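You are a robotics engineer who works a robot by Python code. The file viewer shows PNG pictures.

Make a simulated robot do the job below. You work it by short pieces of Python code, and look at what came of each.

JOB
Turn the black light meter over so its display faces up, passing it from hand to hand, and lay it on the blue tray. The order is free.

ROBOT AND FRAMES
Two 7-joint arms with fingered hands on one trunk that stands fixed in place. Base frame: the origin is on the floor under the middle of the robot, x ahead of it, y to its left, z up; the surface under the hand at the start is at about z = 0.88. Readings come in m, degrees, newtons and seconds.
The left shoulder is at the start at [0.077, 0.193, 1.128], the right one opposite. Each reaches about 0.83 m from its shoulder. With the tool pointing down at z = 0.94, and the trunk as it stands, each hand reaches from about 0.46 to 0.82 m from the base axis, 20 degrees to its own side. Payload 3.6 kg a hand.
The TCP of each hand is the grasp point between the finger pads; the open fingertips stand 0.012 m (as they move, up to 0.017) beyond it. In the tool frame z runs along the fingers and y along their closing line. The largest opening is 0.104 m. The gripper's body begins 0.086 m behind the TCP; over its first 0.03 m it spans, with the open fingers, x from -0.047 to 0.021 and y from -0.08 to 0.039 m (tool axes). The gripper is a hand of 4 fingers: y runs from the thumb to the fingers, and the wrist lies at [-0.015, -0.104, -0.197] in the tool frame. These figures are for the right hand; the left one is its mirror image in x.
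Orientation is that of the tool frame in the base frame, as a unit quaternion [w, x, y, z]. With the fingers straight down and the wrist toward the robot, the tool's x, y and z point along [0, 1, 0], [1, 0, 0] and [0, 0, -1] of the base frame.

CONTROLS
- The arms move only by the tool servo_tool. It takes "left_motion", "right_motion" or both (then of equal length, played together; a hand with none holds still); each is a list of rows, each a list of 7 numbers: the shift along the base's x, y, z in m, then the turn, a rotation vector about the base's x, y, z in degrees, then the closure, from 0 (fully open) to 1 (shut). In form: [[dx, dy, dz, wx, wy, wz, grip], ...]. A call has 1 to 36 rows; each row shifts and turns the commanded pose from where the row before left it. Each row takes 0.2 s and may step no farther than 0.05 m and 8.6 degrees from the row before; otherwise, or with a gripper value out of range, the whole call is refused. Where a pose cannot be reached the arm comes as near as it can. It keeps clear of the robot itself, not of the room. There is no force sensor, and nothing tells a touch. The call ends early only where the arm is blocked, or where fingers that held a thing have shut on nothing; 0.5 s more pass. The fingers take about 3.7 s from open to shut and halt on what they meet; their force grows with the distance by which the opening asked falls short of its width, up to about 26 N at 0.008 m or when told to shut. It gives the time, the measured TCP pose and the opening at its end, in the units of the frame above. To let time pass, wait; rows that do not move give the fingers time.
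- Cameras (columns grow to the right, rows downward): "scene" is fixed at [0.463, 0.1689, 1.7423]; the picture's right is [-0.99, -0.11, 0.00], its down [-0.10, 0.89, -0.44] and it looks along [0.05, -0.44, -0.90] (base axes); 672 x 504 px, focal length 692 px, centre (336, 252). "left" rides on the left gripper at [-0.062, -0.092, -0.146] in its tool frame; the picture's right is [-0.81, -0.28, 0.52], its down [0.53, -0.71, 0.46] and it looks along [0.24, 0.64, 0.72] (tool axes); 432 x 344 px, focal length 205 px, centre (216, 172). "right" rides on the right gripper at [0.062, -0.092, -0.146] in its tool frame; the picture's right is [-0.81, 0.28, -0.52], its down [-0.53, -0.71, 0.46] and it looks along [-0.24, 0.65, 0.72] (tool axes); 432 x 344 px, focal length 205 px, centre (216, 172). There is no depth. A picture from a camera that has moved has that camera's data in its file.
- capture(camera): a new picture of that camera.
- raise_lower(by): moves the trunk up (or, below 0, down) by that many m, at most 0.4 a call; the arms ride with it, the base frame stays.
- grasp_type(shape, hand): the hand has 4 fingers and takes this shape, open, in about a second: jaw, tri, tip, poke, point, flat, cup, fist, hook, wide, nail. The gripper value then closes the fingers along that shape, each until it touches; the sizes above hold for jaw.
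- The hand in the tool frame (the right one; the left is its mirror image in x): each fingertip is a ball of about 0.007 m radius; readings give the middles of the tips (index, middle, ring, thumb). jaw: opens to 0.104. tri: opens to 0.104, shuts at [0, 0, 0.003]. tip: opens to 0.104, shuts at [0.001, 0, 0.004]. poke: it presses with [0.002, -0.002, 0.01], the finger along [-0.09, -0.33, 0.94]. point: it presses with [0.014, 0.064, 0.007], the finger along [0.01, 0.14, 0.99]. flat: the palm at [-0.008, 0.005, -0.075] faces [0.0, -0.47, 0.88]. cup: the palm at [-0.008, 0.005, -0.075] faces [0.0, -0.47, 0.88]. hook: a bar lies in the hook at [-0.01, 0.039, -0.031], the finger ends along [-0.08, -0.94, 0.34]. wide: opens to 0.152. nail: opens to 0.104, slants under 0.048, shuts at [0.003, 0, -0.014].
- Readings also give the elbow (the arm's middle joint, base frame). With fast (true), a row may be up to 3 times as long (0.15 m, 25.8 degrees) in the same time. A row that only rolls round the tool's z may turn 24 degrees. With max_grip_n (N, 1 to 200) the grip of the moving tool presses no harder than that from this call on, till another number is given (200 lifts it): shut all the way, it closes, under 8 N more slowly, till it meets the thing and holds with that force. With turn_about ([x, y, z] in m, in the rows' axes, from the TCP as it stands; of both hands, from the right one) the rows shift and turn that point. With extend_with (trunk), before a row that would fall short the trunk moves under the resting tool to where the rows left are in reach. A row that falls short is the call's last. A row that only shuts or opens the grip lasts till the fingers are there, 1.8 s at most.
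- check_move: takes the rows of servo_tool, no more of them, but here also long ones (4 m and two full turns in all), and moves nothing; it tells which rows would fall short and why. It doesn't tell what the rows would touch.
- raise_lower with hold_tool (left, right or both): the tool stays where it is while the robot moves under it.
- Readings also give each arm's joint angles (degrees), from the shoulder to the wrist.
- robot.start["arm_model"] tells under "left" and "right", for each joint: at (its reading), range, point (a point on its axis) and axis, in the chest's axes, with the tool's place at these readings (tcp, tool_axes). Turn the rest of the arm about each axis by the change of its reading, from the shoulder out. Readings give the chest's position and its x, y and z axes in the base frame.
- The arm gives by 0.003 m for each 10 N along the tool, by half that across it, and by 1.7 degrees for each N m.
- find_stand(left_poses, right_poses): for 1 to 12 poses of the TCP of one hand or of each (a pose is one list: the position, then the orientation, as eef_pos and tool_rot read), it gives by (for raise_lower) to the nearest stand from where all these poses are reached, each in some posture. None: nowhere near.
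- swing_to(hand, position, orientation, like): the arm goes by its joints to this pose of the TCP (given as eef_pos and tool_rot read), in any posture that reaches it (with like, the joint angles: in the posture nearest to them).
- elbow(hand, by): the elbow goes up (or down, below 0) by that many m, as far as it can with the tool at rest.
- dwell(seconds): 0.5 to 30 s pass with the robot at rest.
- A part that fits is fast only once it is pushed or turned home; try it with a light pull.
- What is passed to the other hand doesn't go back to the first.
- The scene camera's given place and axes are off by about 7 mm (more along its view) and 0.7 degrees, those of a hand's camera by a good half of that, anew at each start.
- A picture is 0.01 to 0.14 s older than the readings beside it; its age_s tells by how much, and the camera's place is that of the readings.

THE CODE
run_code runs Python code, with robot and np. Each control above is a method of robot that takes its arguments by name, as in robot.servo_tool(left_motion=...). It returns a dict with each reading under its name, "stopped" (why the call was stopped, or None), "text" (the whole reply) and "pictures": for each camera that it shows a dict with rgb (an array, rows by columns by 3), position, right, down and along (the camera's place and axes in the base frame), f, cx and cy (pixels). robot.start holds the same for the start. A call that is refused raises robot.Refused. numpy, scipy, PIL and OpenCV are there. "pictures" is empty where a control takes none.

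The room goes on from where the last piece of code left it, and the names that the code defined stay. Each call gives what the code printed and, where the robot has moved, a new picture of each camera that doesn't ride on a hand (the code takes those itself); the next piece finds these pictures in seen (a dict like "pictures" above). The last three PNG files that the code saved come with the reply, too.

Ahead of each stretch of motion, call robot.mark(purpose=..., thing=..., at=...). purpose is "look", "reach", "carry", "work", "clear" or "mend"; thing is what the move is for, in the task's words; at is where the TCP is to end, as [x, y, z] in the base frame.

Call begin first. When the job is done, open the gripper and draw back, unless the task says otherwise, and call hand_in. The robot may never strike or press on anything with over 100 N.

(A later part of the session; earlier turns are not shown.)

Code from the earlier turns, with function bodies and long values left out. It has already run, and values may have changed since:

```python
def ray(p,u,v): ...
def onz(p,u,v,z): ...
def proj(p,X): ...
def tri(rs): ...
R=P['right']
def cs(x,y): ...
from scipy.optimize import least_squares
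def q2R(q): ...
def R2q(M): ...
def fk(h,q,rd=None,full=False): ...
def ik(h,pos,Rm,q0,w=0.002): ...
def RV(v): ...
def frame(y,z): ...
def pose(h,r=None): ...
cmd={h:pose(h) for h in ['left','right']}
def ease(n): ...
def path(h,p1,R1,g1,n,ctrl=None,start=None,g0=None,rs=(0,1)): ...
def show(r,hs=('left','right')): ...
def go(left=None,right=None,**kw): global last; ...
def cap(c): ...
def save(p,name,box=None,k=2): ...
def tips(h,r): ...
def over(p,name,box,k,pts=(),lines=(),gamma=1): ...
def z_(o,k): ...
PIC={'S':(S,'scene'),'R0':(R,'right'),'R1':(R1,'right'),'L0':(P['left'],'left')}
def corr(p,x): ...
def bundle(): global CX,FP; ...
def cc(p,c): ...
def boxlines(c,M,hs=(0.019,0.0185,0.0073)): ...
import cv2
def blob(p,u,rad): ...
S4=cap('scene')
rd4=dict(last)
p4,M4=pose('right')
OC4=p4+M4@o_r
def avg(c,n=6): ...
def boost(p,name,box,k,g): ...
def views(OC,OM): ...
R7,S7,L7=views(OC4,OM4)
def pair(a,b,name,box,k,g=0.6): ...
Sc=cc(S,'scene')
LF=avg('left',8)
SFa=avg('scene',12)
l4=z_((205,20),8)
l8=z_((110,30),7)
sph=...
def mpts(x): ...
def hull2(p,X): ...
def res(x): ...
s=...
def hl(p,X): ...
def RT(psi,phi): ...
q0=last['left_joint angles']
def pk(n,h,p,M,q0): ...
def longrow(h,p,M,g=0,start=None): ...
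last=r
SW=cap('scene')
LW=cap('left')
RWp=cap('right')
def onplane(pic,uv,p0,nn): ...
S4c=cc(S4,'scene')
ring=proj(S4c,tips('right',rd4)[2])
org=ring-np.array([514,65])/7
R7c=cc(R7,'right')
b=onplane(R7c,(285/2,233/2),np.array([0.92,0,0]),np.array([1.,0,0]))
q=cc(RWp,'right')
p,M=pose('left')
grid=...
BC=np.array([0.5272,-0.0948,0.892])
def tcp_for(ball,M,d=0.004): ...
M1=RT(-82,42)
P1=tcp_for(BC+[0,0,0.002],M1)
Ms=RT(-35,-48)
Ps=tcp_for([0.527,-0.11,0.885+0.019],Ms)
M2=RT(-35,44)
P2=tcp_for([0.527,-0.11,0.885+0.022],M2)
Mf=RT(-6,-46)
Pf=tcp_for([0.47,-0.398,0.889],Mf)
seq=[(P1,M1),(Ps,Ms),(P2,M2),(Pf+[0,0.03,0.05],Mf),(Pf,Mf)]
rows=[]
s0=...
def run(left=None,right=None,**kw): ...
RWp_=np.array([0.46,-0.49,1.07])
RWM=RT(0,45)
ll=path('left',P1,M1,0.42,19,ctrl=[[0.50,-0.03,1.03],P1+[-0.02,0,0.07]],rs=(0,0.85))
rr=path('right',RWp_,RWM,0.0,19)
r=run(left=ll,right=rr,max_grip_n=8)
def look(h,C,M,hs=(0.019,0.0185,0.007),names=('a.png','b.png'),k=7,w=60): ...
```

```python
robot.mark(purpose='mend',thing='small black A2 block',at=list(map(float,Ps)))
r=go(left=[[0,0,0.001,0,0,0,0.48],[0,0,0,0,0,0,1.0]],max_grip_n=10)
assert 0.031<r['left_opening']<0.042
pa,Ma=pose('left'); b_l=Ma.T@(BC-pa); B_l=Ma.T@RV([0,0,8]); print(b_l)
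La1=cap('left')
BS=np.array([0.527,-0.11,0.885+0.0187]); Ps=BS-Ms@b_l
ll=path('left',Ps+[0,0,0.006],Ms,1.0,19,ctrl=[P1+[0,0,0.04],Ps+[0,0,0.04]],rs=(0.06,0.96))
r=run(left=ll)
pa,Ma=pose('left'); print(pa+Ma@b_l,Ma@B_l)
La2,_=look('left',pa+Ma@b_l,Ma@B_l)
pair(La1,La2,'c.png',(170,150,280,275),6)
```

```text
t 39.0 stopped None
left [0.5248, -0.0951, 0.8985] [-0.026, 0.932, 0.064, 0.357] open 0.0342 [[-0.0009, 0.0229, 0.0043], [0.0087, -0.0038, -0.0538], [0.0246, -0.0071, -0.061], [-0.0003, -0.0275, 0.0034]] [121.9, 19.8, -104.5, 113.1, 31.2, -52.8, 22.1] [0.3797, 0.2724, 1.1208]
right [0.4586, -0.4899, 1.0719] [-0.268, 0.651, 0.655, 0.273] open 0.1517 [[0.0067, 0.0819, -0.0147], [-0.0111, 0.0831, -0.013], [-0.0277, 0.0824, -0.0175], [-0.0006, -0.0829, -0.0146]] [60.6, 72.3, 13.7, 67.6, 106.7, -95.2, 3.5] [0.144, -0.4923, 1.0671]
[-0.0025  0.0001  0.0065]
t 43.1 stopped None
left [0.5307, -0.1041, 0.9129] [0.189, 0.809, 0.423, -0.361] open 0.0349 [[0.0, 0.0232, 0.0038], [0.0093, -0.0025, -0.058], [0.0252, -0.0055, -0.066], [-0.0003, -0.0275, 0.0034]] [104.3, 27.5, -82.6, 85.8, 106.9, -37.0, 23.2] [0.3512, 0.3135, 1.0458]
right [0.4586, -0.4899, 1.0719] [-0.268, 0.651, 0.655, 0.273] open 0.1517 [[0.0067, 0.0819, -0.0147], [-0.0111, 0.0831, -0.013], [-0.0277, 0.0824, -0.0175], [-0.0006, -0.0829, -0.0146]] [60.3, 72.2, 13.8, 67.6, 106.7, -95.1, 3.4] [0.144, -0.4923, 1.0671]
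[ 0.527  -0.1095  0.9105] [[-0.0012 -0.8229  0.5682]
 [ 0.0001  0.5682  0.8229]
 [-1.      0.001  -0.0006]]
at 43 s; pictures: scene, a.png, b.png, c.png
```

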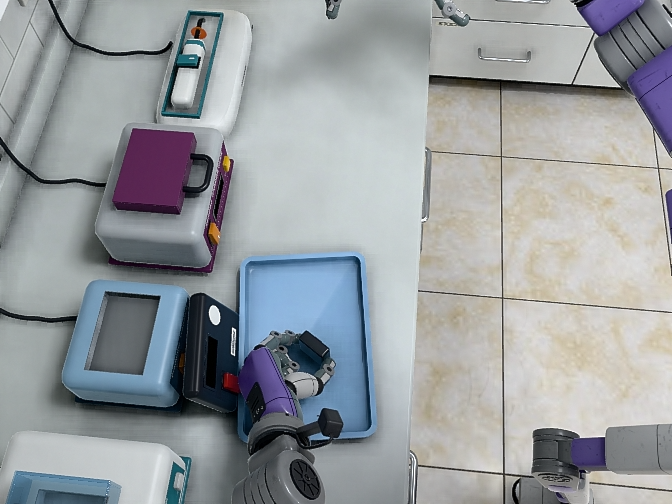

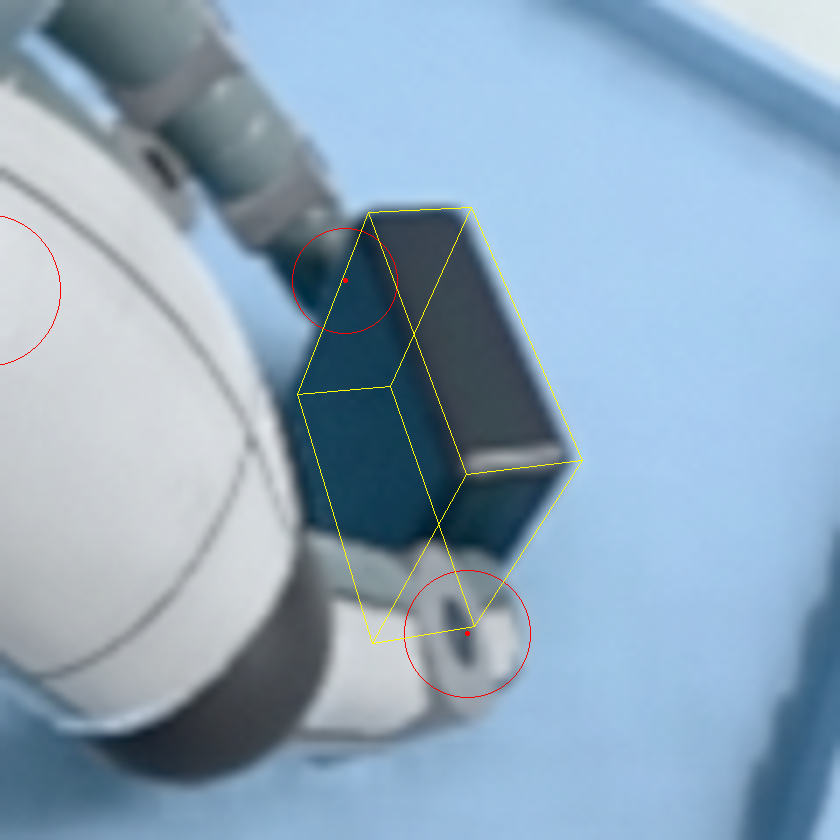

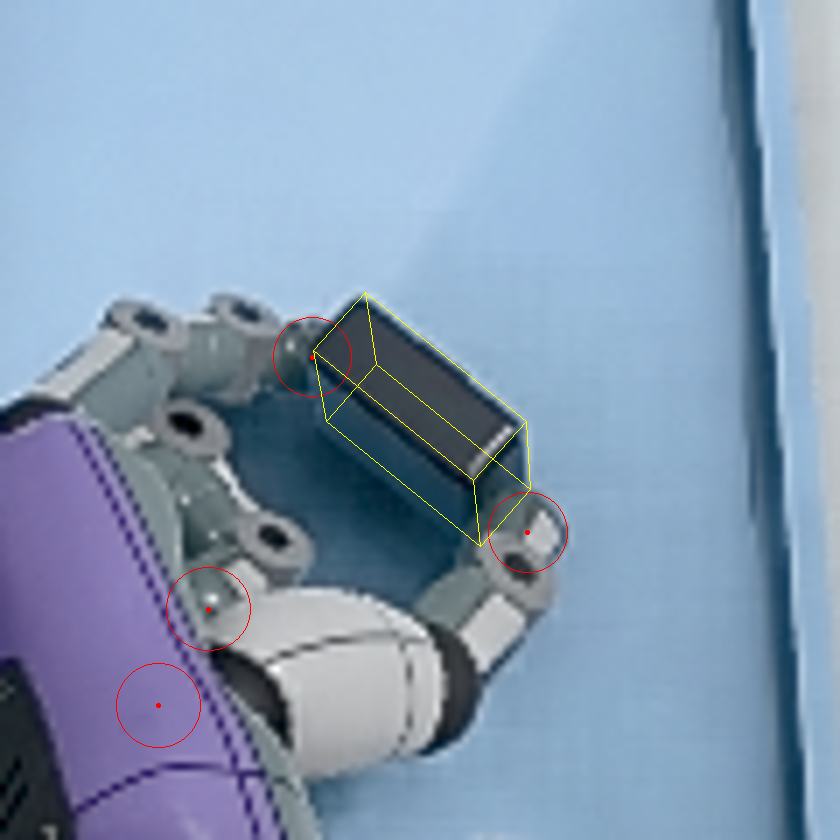

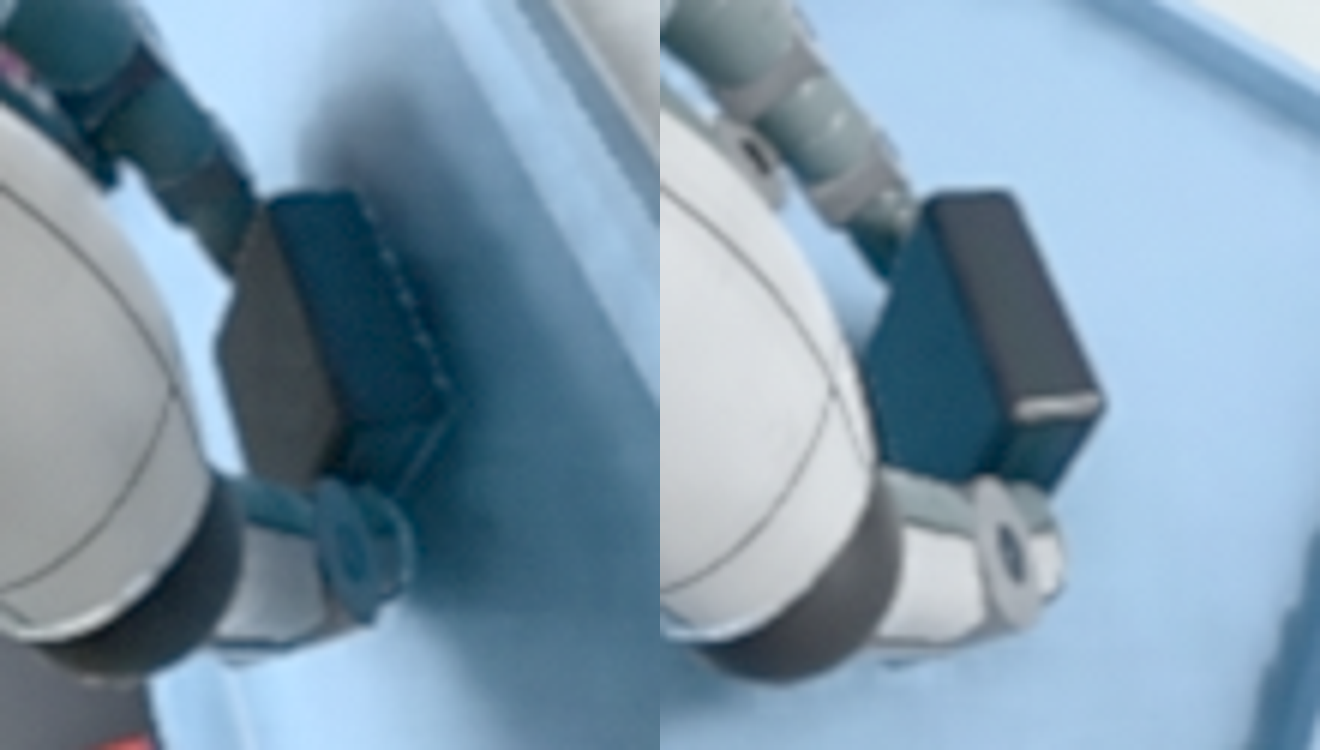

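```python
BS=np.array([0.515,-0.11,0.885+0.0185]); Ps=BS-Ms@b_l
robot.mark(purpose='mend',thing='small black A2 block',at=list(map(float,Ps)))
ll=path('left',Ps,Ms,1.0,4,ctrl=[Ps+[0,0,0.006]])+[[0,0,0,0,0,0,1.0],[0,0,0,0,0,0,0.42]]
r=run(left=ll)
BM=Ms@B_l; nA2=-BM[:,2]
M2=RT(-35,44); P2=tcp_for(BS+nA2*0.002+[0,0,0.003],M2)+M2[:,1]*0.001
robot.mark(purpose='mend',thing='small black A2 block',at=list(map(float,P2)))
ll=path('left',P2,M2,0.42,15,ctrl=[BS+[0,0,0.016]])
r=run(left=ll)
_=look('left',BS,BM); print([BM.T@(t-BS) for t in tips('left',last)])
```

```text
t 45.7 stopped None
left [0.5203, -0.1046, 0.9058] [0.189, 0.809, 0.423, -0.361] open 0.0617 [[0.0, 0.0365, 0.0037], [0.0094, -0.0039, -0.0476], [0.0249, -0.0072, -0.0562], [0.0002, -0.0398, 0.0028]] [103.8, 28.7, -83.6, 88.8, 104.8, -35.2, 25.5] [0.3537, 0.3173, 1.0435]
right [0.4586, -0.4899, 1.0719] [-0.268, 0.651, 0.655, 0.273] open 0.1517 [[0.0067, 0.0819, -0.0147], [-0.0111, 0.0831, -0.013], [-0.0277, 0.0824, -0.0175], [-0.0006, -0.0829, -0.0146]] [60.3, 72.2, 13.8, 67.6, 106.7, -95.1, 3.4] [0.144, -0.4923, 1.0671]
t 49.3 stopped None
left [0.5133, -0.1154, 0.9098] [-0.174, 0.821, 0.429, 0.334] open 0.0618 [[0.0, 0.0365, 0.0037], [0.0087, -0.0038, -0.0478], [0.0249, -0.0072, -0.0562], [0.0002, -0.0398, 0.0028]] [128.8, -9.7, -108.8, 93.9, 45.7, -92.9, 59.3] [0.3786, 0.1129, 1.1621]
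right [0.4587, -0.4898, 1.0719] [-0.268, 0.651, 0.655, 0.273] open 0.1517 [[0.0067, 0.0819, -0.0147], [-0.0111, 0.0831, -0.013], [-0.0277, 0.0824, -0.0175], [-0.0006, -0.0829, -0.0146]] [60.5, 72.3, 13.7, 67.6, 106.7, -95.2, 3.5] [0.144, -0.4923, 1.0671]
[array([-0.0037, -0.0382, -0.0028]), array([-0.0466,  0.0022, -0.0325]), array([-0.064 ,  0.0057, -0.0267]), array([-0.0043,  0.0381, -0.0033])]
at 49 s; pictures: scene, a.png, b.png
```

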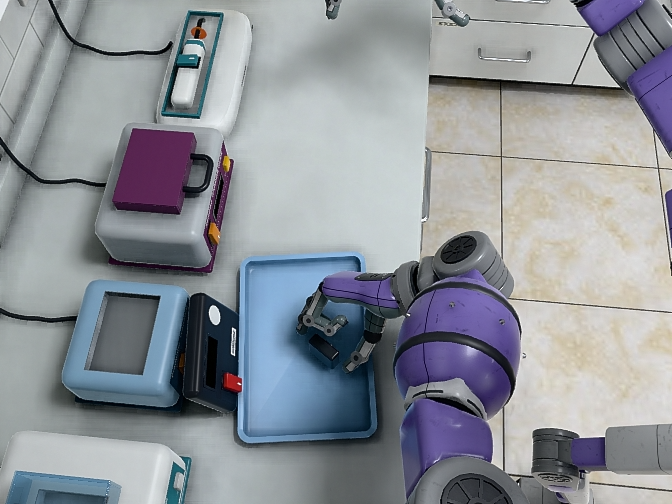

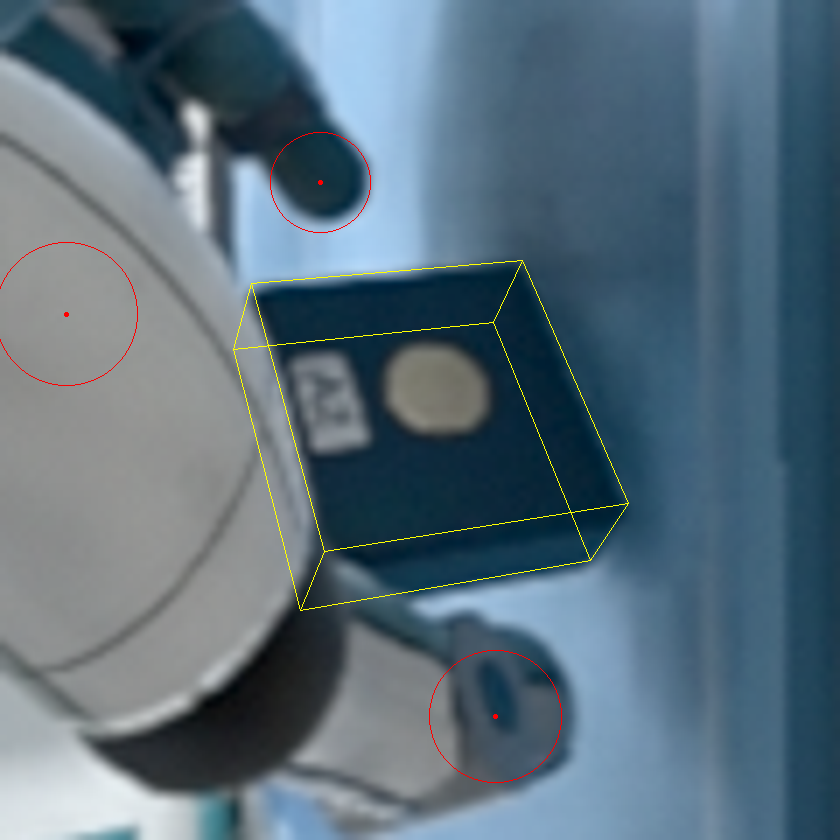

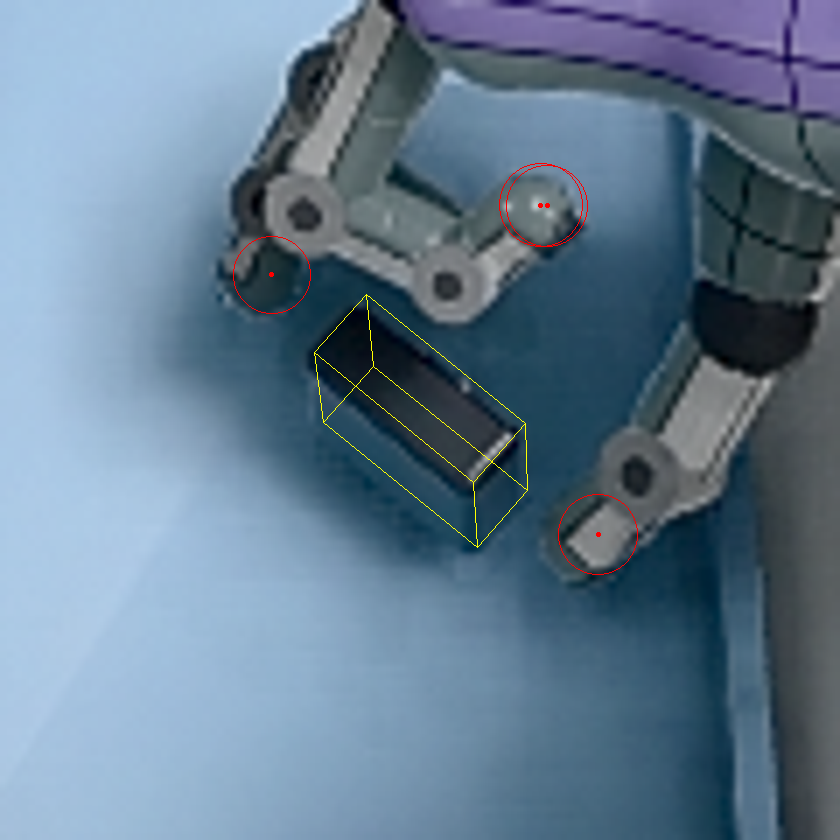

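```python
robot.mark(purpose='mend',thing='small black A2 block',at=[0.47,-0.398,0.892])
d=BM[:,2]*0.002+[0,0,-0.001]
r=go(left=[[*map(float,d),0,0,0,0.48],[0,0,0,0,0,0,1.0]],max_grip_n=10)
assert 0.031<r['left_opening']<0.042
pa,Ma=pose('left'); b_l=Ma.T@(BS+BM[:,2]*0.0006-pa); B_l=Ma.T@BM; print(b_l,[BM.T@(t-BS) for t in tips('left',last)])
BF=np.array([0.470,-0.403,0.887]); Pf=BF-Mf@b_l; print(Pf)
ll=path('left',Pf+[0,0,0.008],Mf,1.0,19,ctrl=[P2+[0,0,0.10],[0.49,-0.28,0.99],Pf+[0,0.012,0.05]],rs=(0.04,0.88))
r=run(left=ll)
pa,Ma=pose('left'); print(pa+Ma@b_l,Ma@B_l)
La3,_=look('left',pa+Ma@b_l,Ma@B_l)
Ra3=cap('right'); save(Ra3,'c.png',(60,170,260,344),5)
```

```text
t 51.1 stopped None
left [0.5144, -0.1136, 0.9094] [-0.173, 0.821, 0.429, 0.334] open 0.0331 [[0.0008, 0.0215, 0.0037], [0.0087, -0.0039, -0.0523], [0.025, -0.0067, -0.0601], [-0.0006, -0.0275, 0.003]] [127.1, -8.8, -107.2, 94.2, 43.7, -94.3, 57.9] [0.378, 0.1155, 1.1458]
right [0.4587, -0.4899, 1.0719] [-0.268, 0.651, 0.655, 0.273] open 0.1517 [[0.0067, 0.0819, -0.0147], [-0.0111, 0.0831, -0.013], [-0.0277, 0.0824, -0.0175], [-0.0006, -0.0829, -0.0146]] [60.8, 72.4, 13.5, 67.5, 106.8, -95.3, 3.6] [0.1478, -0.4943, 1.0656]
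[-0.0013 -0.0016  0.0069] [array([-0.0039, -0.0231, -0.0002]), array([-0.0495,  0.0025, -0.0335]), array([-0.0664,  0.0054, -0.0272]), array([-0.0032,  0.0259, -0.0016])]
[ 0.4722 -0.3973  0.8909]
t 55.4 stopped None
left [0.4733, -0.3968, 0.8998] [0.261, 0.686, 0.614, -0.29] open 0.0323 [[0.0008, 0.0215, 0.0037], [0.0076, -0.003, -0.0593], [0.0249, -0.0038, -0.0658], [-0.0006, -0.0275, 0.003]] [101.4, -21.5, -88.6, 65.3, 27.9, -48.4, 113.1] [0.3403, 0.0522, 1.035]
right [0.4586, -0.49, 1.072] [-0.268, 0.651, 0.655, 0.273] open 0.1517 [[0.0067, 0.0819, -0.0147], [-0.0111, 0.0831, -0.013], [-0.0277, 0.0824, -0.0175], [-0.0006, -0.0829, -0.0146]] [60.4, 72.2, 13.7, 67.6, 106.7, -95.2, 3.5] [0.147, -0.4931, 1.0637]
[ 0.4711 -0.4025  0.8959] [[-0.1135 -0.9935  0.0012]
 [-0.9935  0.1135 -0.0012]
 [ 0.0011 -0.0013 -1.    ]]
at 55 s; pictures: scene, a.png, b.png, c.png
```

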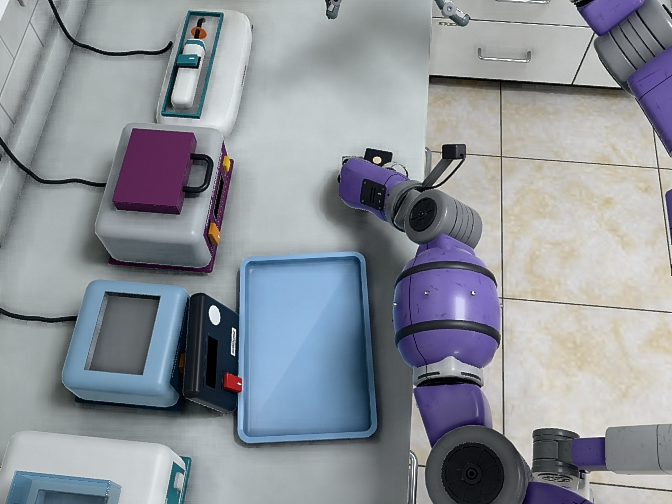

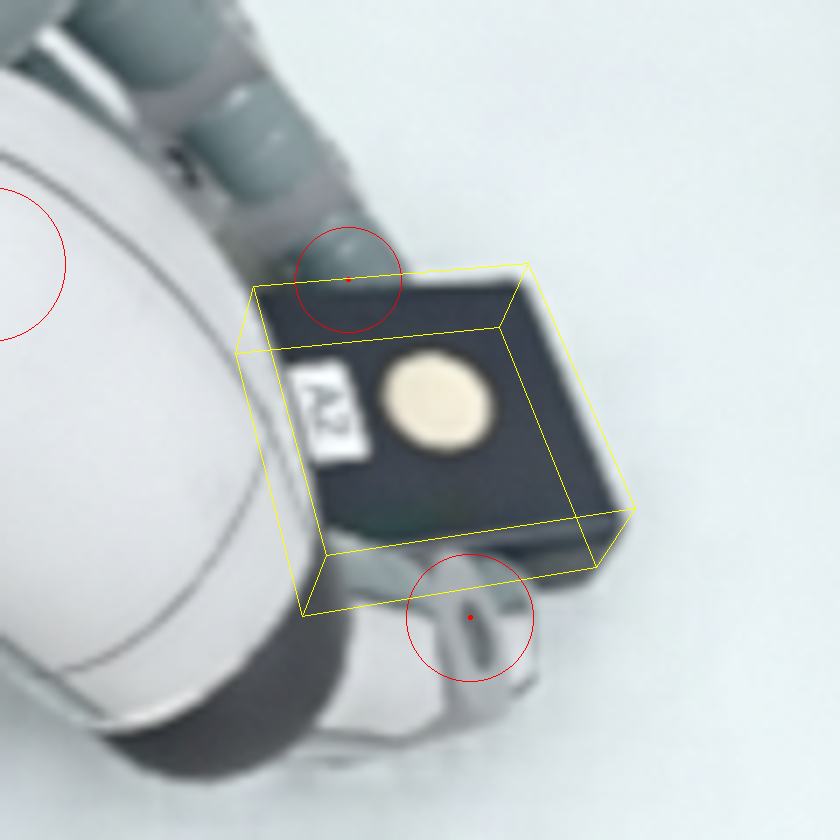

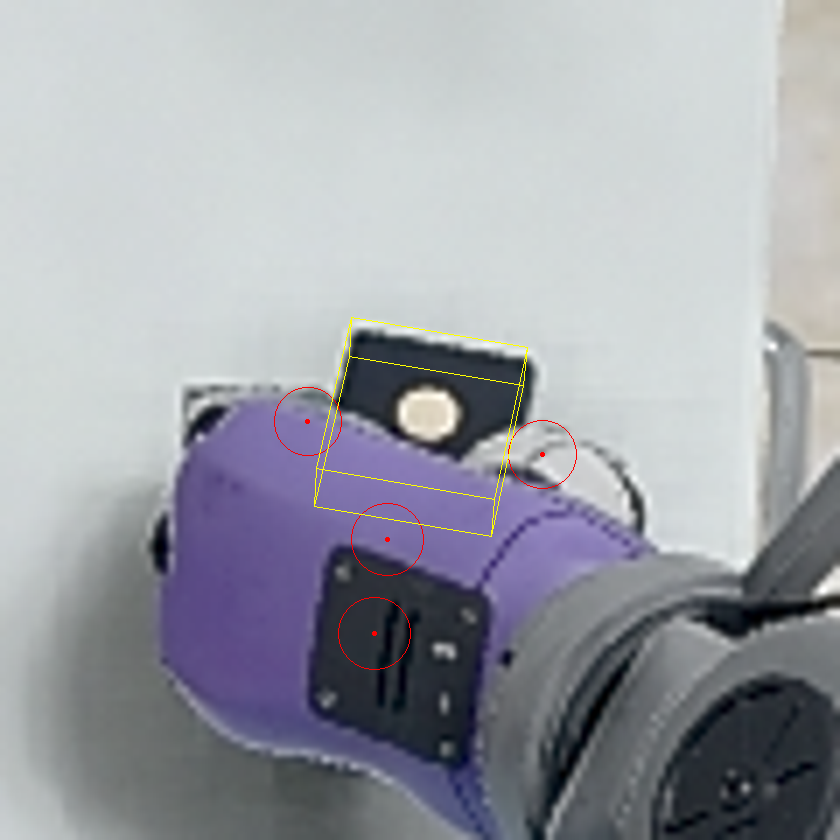

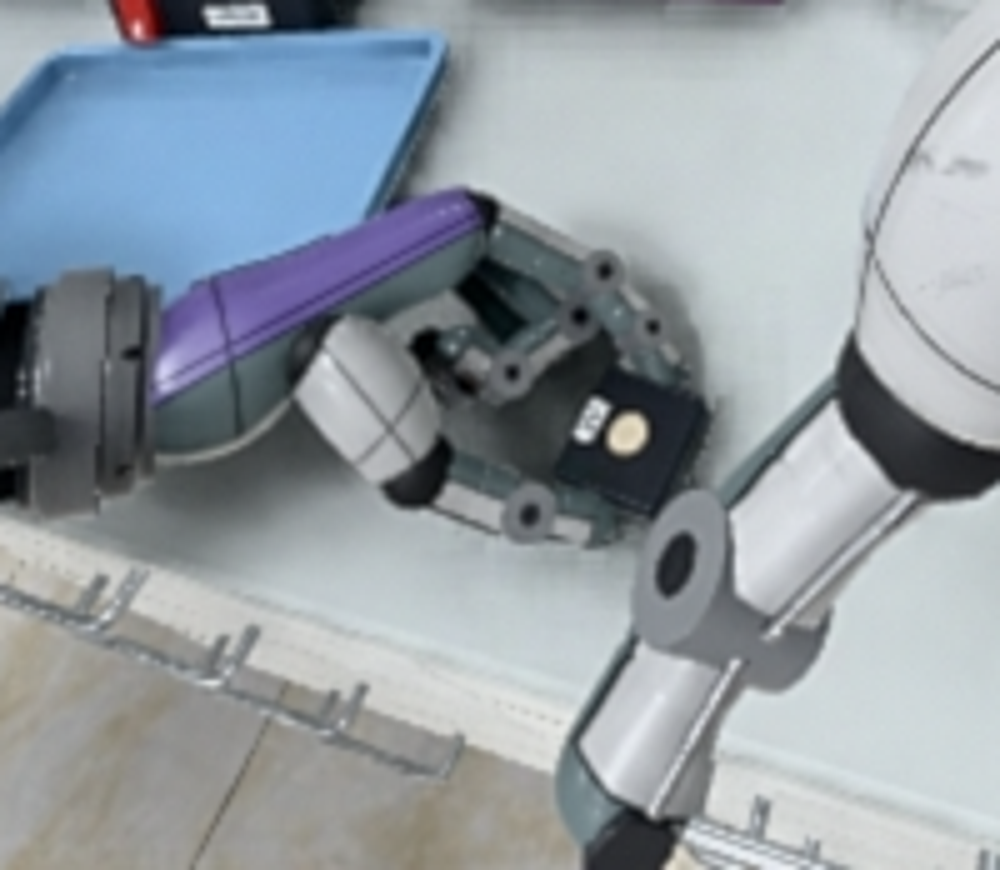

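```python
r=run(left=[[0,0,-0.004,0,0,0,1],[0,0,-0.003,0,0,0,1],[0,0,-0.0012,0,0,0,1],[0,0,0,0,0,0,1],[0,0,0,0,0,0,0.42]])
q=cc(SFa,'scene'); over(q,'a.png',(40,270,260,504),5,gamma=0.8)
over(LF,'b.png',(170,20,400,220),5)
over(R,'c.png',(0,0,180,140),6)
```

```text
t 58.6 stopped None
left [0.4731, -0.3986, 0.8912] [0.262, 0.685, 0.615, -0.29] open 0.0495 [[0.0002, 0.0315, 0.0042], [0.0075, -0.0037, -0.0487], [0.0244, -0.007, -0.0565], [-0.0005, -0.033, 0.0036]] [100.4, -21.6, -88.9, 64.8, 27.0, -47.7, 113.2] [0.3389, 0.0549, 1.0287]
right [0.4586, -0.4899, 1.072] [-0.268, 0.651, 0.655, 0.273] open 0.1517 [[0.0067, 0.0819, -0.0147], [-0.0111, 0.0831, -0.013], [-0.0277, 0.0824, -0.0175], [-0.0006, -0.0829, -0.0146]] [60.4, 72.2, 13.7, 67.6, 106.7, -95.2, 3.5] [0.147, -0.4931, 1.0637]
at 59 s; pictures: scene, a.png, b.png, c.png
```

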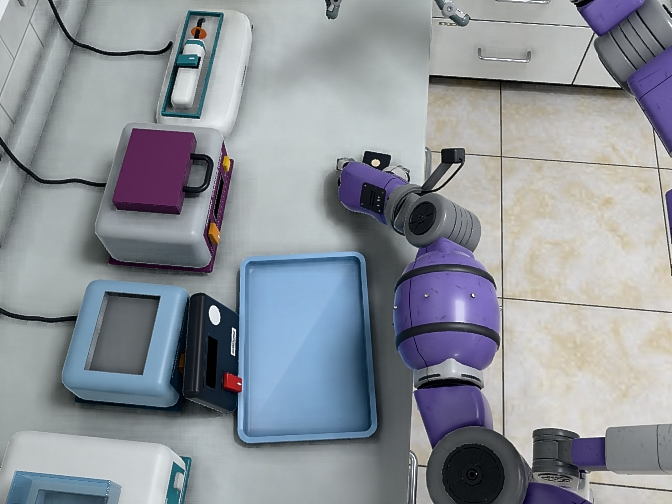

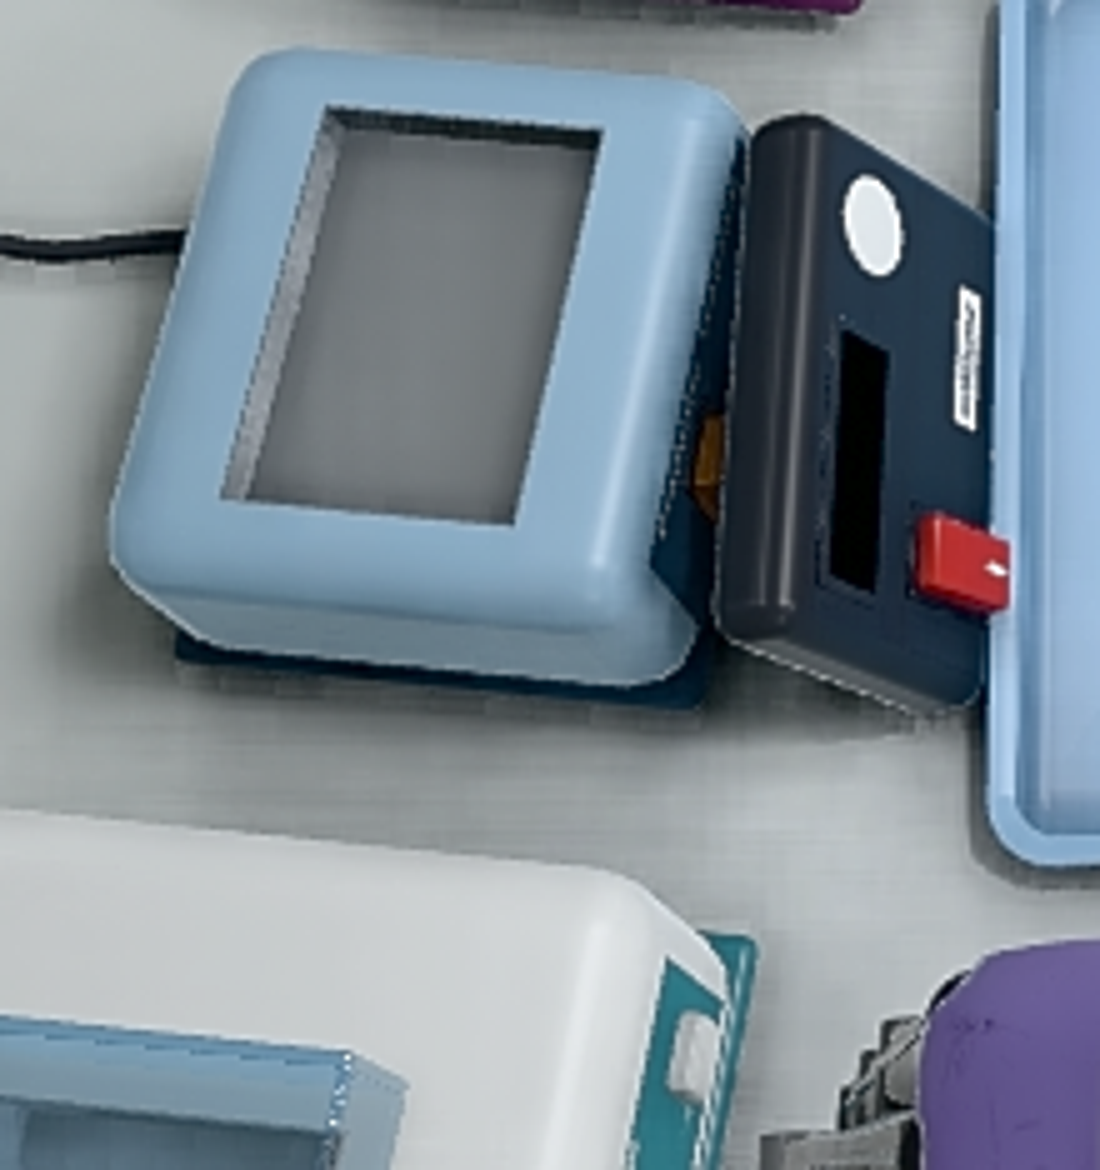

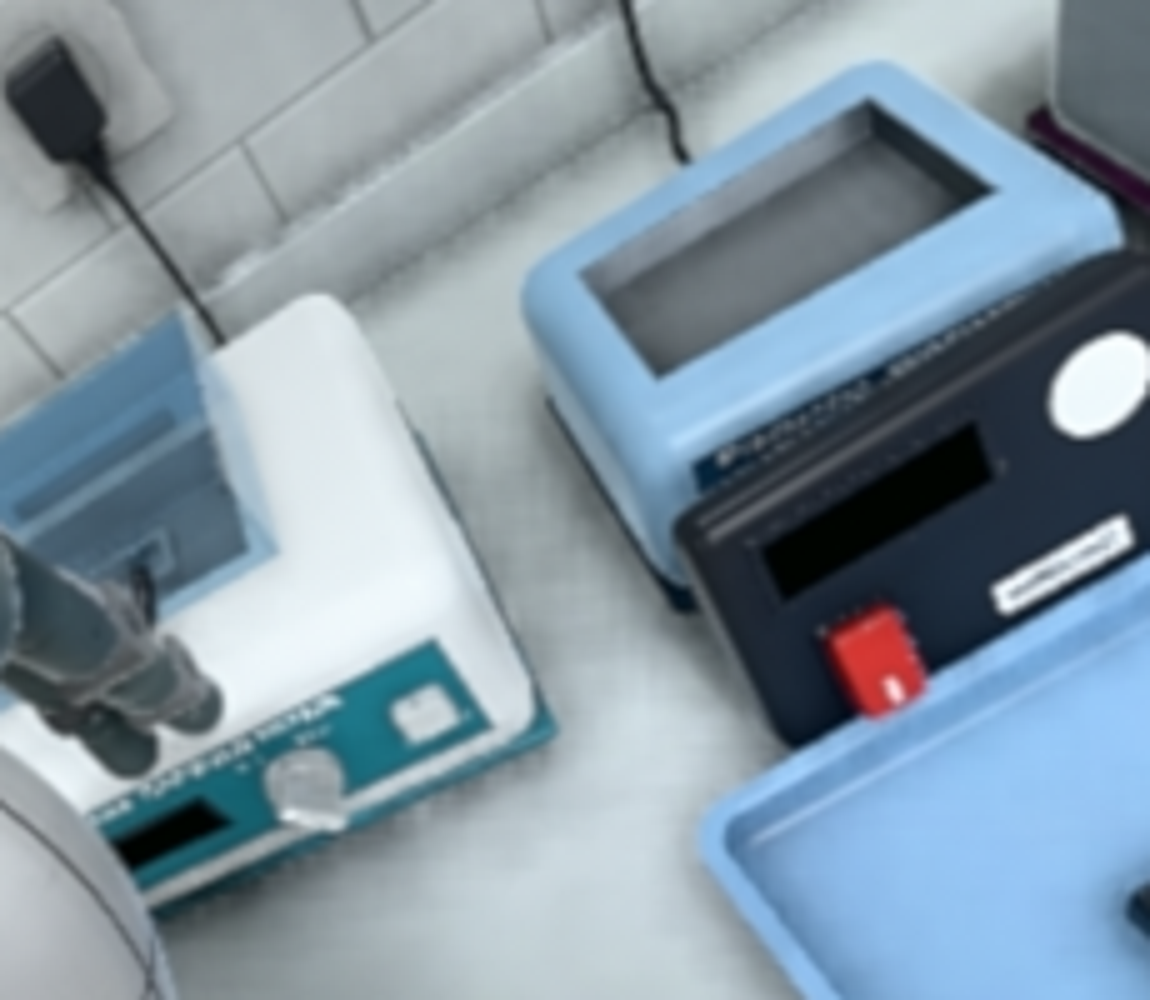

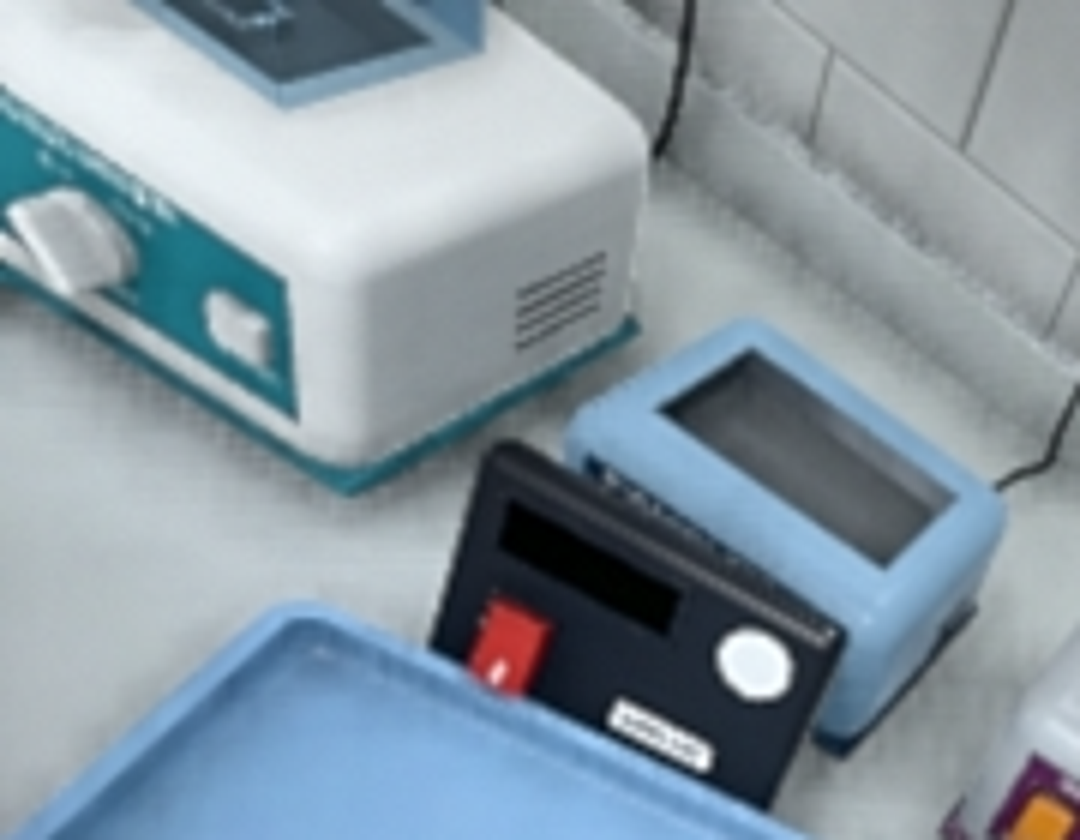

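```python
SN=avg('scene',10); SN['rgb']=SN['rgb'].astype(np.uint8)
def shift(a,b,box):
    A=cv2.cvtColor(a['rgb'],cv2.COLOR_RGB2GRAY)[box[1]:box[3],box[0]:box[2]].astype(np.float32); B=cv2.cvtColor(b['rgb'],cv2.COLOR_RGB2GRAY)[box[1]:box[3],box[0]:box[2]].astype(np.float32)
    W=np.eye(2,3,dtype=np.float32); c_,W=cv2.findTransformECC(A,B,W,cv2.MOTION_TRANSLATION); return W[:,2].round(2),round(c_,3)
for nm,b in dict(disc=(204,300,226,328),disp=(200,335,222,392),sw=(218,370,240,396),tr1=(232,250,256,272),tr2=(352,246,376,268),tr3=(230,430,254,450),bath=(85,285,170,380)).items(): print(nm,shift(SFa,SN,b))
sD=z_((40,270),5); fD=z_((170,20),5); rD=z_((0,0),6)
C_={k:cc(*v) for k,v in PIC.items()}
def T3(**kw): X,e=tri([ray(C_[k],*u) for k,u in kw.items()]); return X,np.round(e,4)
print('wbase',T3(S=sD(755,940),LF=fD(555,733),R0=rD(346,492)))
print('wpan',T3(S=sD(668,957),LF=fD(437,640),R0=rD(286,278)))
print('wlid',T3(S=sD(408,1085),LF=fD(279,551),R0=rD(282,110)))
print('bpan',T3(S=sD(650,566),LF=fD(692,464),R0=rD(590,454),L4=l4(738,272)))
print('bpanlow',T3(S=sD(698,625),L4=l4(465,212)))
silb={'S':[sD(*u) for u in [(110,540),(150,380),(200,190),(235,80),(290,46),(480,62),(680,79),(720,98),(125,585),(170,625)]],
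'LF':[fD(*u) for u in [(520,295),(545,255),(700,158),(870,60),(910,70),(1000,130),(1105,200),(535,360)]],
'R0':[rD(*u) for u in [(565,430),(650,372),(745,317),(870,392),(1003,505),(990,570)]],
'L8':[l8(*u) for u in [(135,450),(160,260),(185,195),(300,105),(765,5),(830,130)]],
'L4':[l4(*u) for u in [(900,788),(960,755),(1030,685)]]}
def bpts(x):
    x0,x1,y0,y1,zt,r=x; out=[]
    for sx,cx in((-1,x0+r),(1,x1-r)):
        for sy,cy in((-1,y0+r),(1,y1-r)):
            a=np.array([cx,cy,zt-r])+sph*[sx,sy,1]*r; out.append(a); b=a.copy(); b[:,2]=0.895; out.append(b)
    return np.vstack(out)
def resb(x):
    X=bpts(x); out=[]
    for k,us in silb.items():
        h,U=hull2(C_[k],X); out+=[np.max(h.equations[:,:2]@u+h.equations[:,2]) for u in us]
    return np.array(out)
s=least_squares(resb,[0.686,0.81,-0.16,-0.02,0.97,0.015],x_scale=0.005); BX=s.x; print(BX,s.fun.round(1))
for xx in [0.684,0.678]: print('orange',[onplane(C_['S'],sD(*u),np.array([xx,0,0]),np.array([1.,0,0])) for u in [(692,488),(703,420),(716,520)]])
```

```text
disc (array([-0.01, -0.01], dtype=float32), 1.0)
disp (array([ 0.  , -0.04], dtype=float32), 0.999)
sw (array([ 0.  , -0.01], dtype=float32), 0.999)
tr1 (array([-0.02, -0.08], dtype=float32), 0.943)
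Traceback (most recent call last):
  File "code36", line 6, in <module>
    for nm,b in dict(disc=(204,300,226,328),disp=(200,335,222,392),sw=(218,370,240,396),tr1=(232,250,256,272),tr2=(352,246,376,268),tr3=(230,430,254,450),bath=(85,285,170,380)).items(): print(nm,shift(SFa,SN,b))
                                                                                                                                                                                                   ~~~~~^^^^^^^^^^
  File "code36", line 5, in shift
    W=np.eye(2,3,dtype=np.float32); c_,W=cv2.findTransformECC(A,B,W,cv2.MOTION_TRANSLATION); return W[:,2].round(2),round(c_,3)
                                         ~~~~~~~~~~~~~~~~~~~~^^^^^^^^^^^^^^^^^^^^^^^^^^^^^^
cv2.error: OpenCV(4.12.0) /io/opencv/modules/video/src/ecc.cpp:589: error: (-7:Iterations do not converge) The algorithm stopped before its convergence. The correlation is going to be minimized. Images may be uncorrelated or non-overlapped in function 'findTransformECC'
at 59 s; pictures: none, as the robot has not moved
```

```python
pair(SFa,SN,'a.png',(225,240,390,455),4,1.0)
sD=z_((40,270),5); fD=z_((170,20),5); rD=z_((0,0),6)
C_={k:cc(*v) for k,v in PIC.items()}
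def T3(**kw): X,e=tri([ray(C_[k],*u) for k,u in kw.items()]); return X,np.round(e,4)
print('wbase',T3(S=sD(755,940),LF=fD(555,733),R0=rD(346,492)))
print('wpan',T3(S=sD(668,957),LF=fD(437,640),R0=rD(286,278)))
print('wlid',T3(S=sD(408,1085),LF=fD(279,551),R0=rD(282,110)))
print('bpan',T3(S=sD(650,566),LF=fD(692,464),R0=rD(590,454),L4=l4(738,272)))
print('bpanlow',T3(S=sD(698,625),L4=l4(465,212)))
silb={'S':[sD(*u) for u in [(110,540),(150,380),(200,190),(235,80),(290,46),(480,62),(680,79),(720,98),(125,585),(170,625)]],
'LF':[fD(*u) for u in [(520,295),(545,255),(700,158),(870,60),(910,70),(1000,130),(1105,200),(535,360)]],
'R0':[rD(*u) for u in [(565,430),(650,372),(745,317),(870,392),(1003,505),(990,570)]],
'L8':[l8(*u) for u in [(135,450),(160,260),(185,195),(300,105),(765,5),(830,130)]],
'L4':[l4(*u) for u in [(900,788),(960,755),(1030,685)]]}
def bpts(x):
    x0,x1,y0,y1,zt,r=x; out=[]
    for sx,cx in((-1,x0+r),(1,x1-r)):
        for sy,cy in((-1,y0+r),(1,y1-r)):
            a=np.array([cx,cy,zt-r])+sph*[sx,sy,1]*r; out.append(a); b=a.copy(); b[:,2]=0.895; out.append(b)
    return np.vstack(out)
def resb(x):
    X=bpts(x); out=[]
    for k,us in silb.items():
        h,U=hull2(C_[k],X); out+=[np.max(h.equations[:,:2]@u+h.equations[:,2]) for u in us]
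    return np.array(out)
s=least_squares(resb,[0.686,0.81,-0.16,-0.02,0.97,0.015],x_scale=0.005); BX=s.x; print(BX,s.fun.round(1))
for xx in [0.684,0.678]: print('orange',[onplane(C_['S'],sD(*u),np.array([xx,0,0]),np.array([1.,0,0])) for u in [(692,488),(703,420),(716,520)]])
for nm,uv,xx in [('iDIP',(312,245),.017),('iPIP',(298,80),.018),('mDIP',(245,303),-.001),('mPIP',(205,128),0.),('tIP',(732,305),.009),('tMCP',(765,120),0.003)]:
    print(nm,M4.T@(onplane(S4c,org+np.array(uv)/7,p4+M4[:,0]*xx,M4[:,0])-p4))
```

```text
wbase (array([0.6608, 0.0342, 0.8927]), array([0.0008, 0.0009, 0.0006]))
wpan (array([0.6608, 0.051 , 0.9693]), array([0.0005, 0.0006, 0.0003]))
wlid (array([0.7038, 0.0842, 0.9921]), array([0.0002, 0.0013, 0.0011]))
bpan (array([ 0.6862, -0.0378,  0.9568]), array([0.0008, 0.0006, 0.0008, 0.0008]))
bpanlow (array([ 0.6884, -0.0397,  0.8949]), array([0.0003, 0.0003]))
[ 0.6877  0.8156 -0.161  -0.0203  0.9642  0.0154] [-0.6 -0.2  0.4 -0.1 -0.1 -0.3 -0.4 -0.7 -0.1  0.7 -0.1  0.6  0.8  0.3
  0.  -0.  -0.1  0.5 -0.1 -1.2 -0.7  0.5 -0.6  0.2 -0.3  0.8 -0.1 -1.1
  0.1  0.2  1.   0.7  0.4]
orange [array([ 0.684 , -0.0604,  0.942 ]), array([ 0.684 , -0.0765,  0.9444]), array([ 0.684 , -0.0606,  0.9151])]
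orange [array([ 0.678 , -0.0542,  0.9637]), array([ 0.678 , -0.0699,  0.966 ]), array([ 0.678 , -0.0544,  0.9376])]
iDIP [ 0.017   0.0321 -0.0095]
iPIP [ 0.018   0.0376 -0.0352]
mDIP [-0.001   0.0384 -0.0056]
mPIP [ 0.      0.0483 -0.0324]
tIP [ 0.009  -0.0351 -0.0159]
tMCP [ 0.003  -0.0393 -0.0506]
at 59 s; pictures: a.png
```

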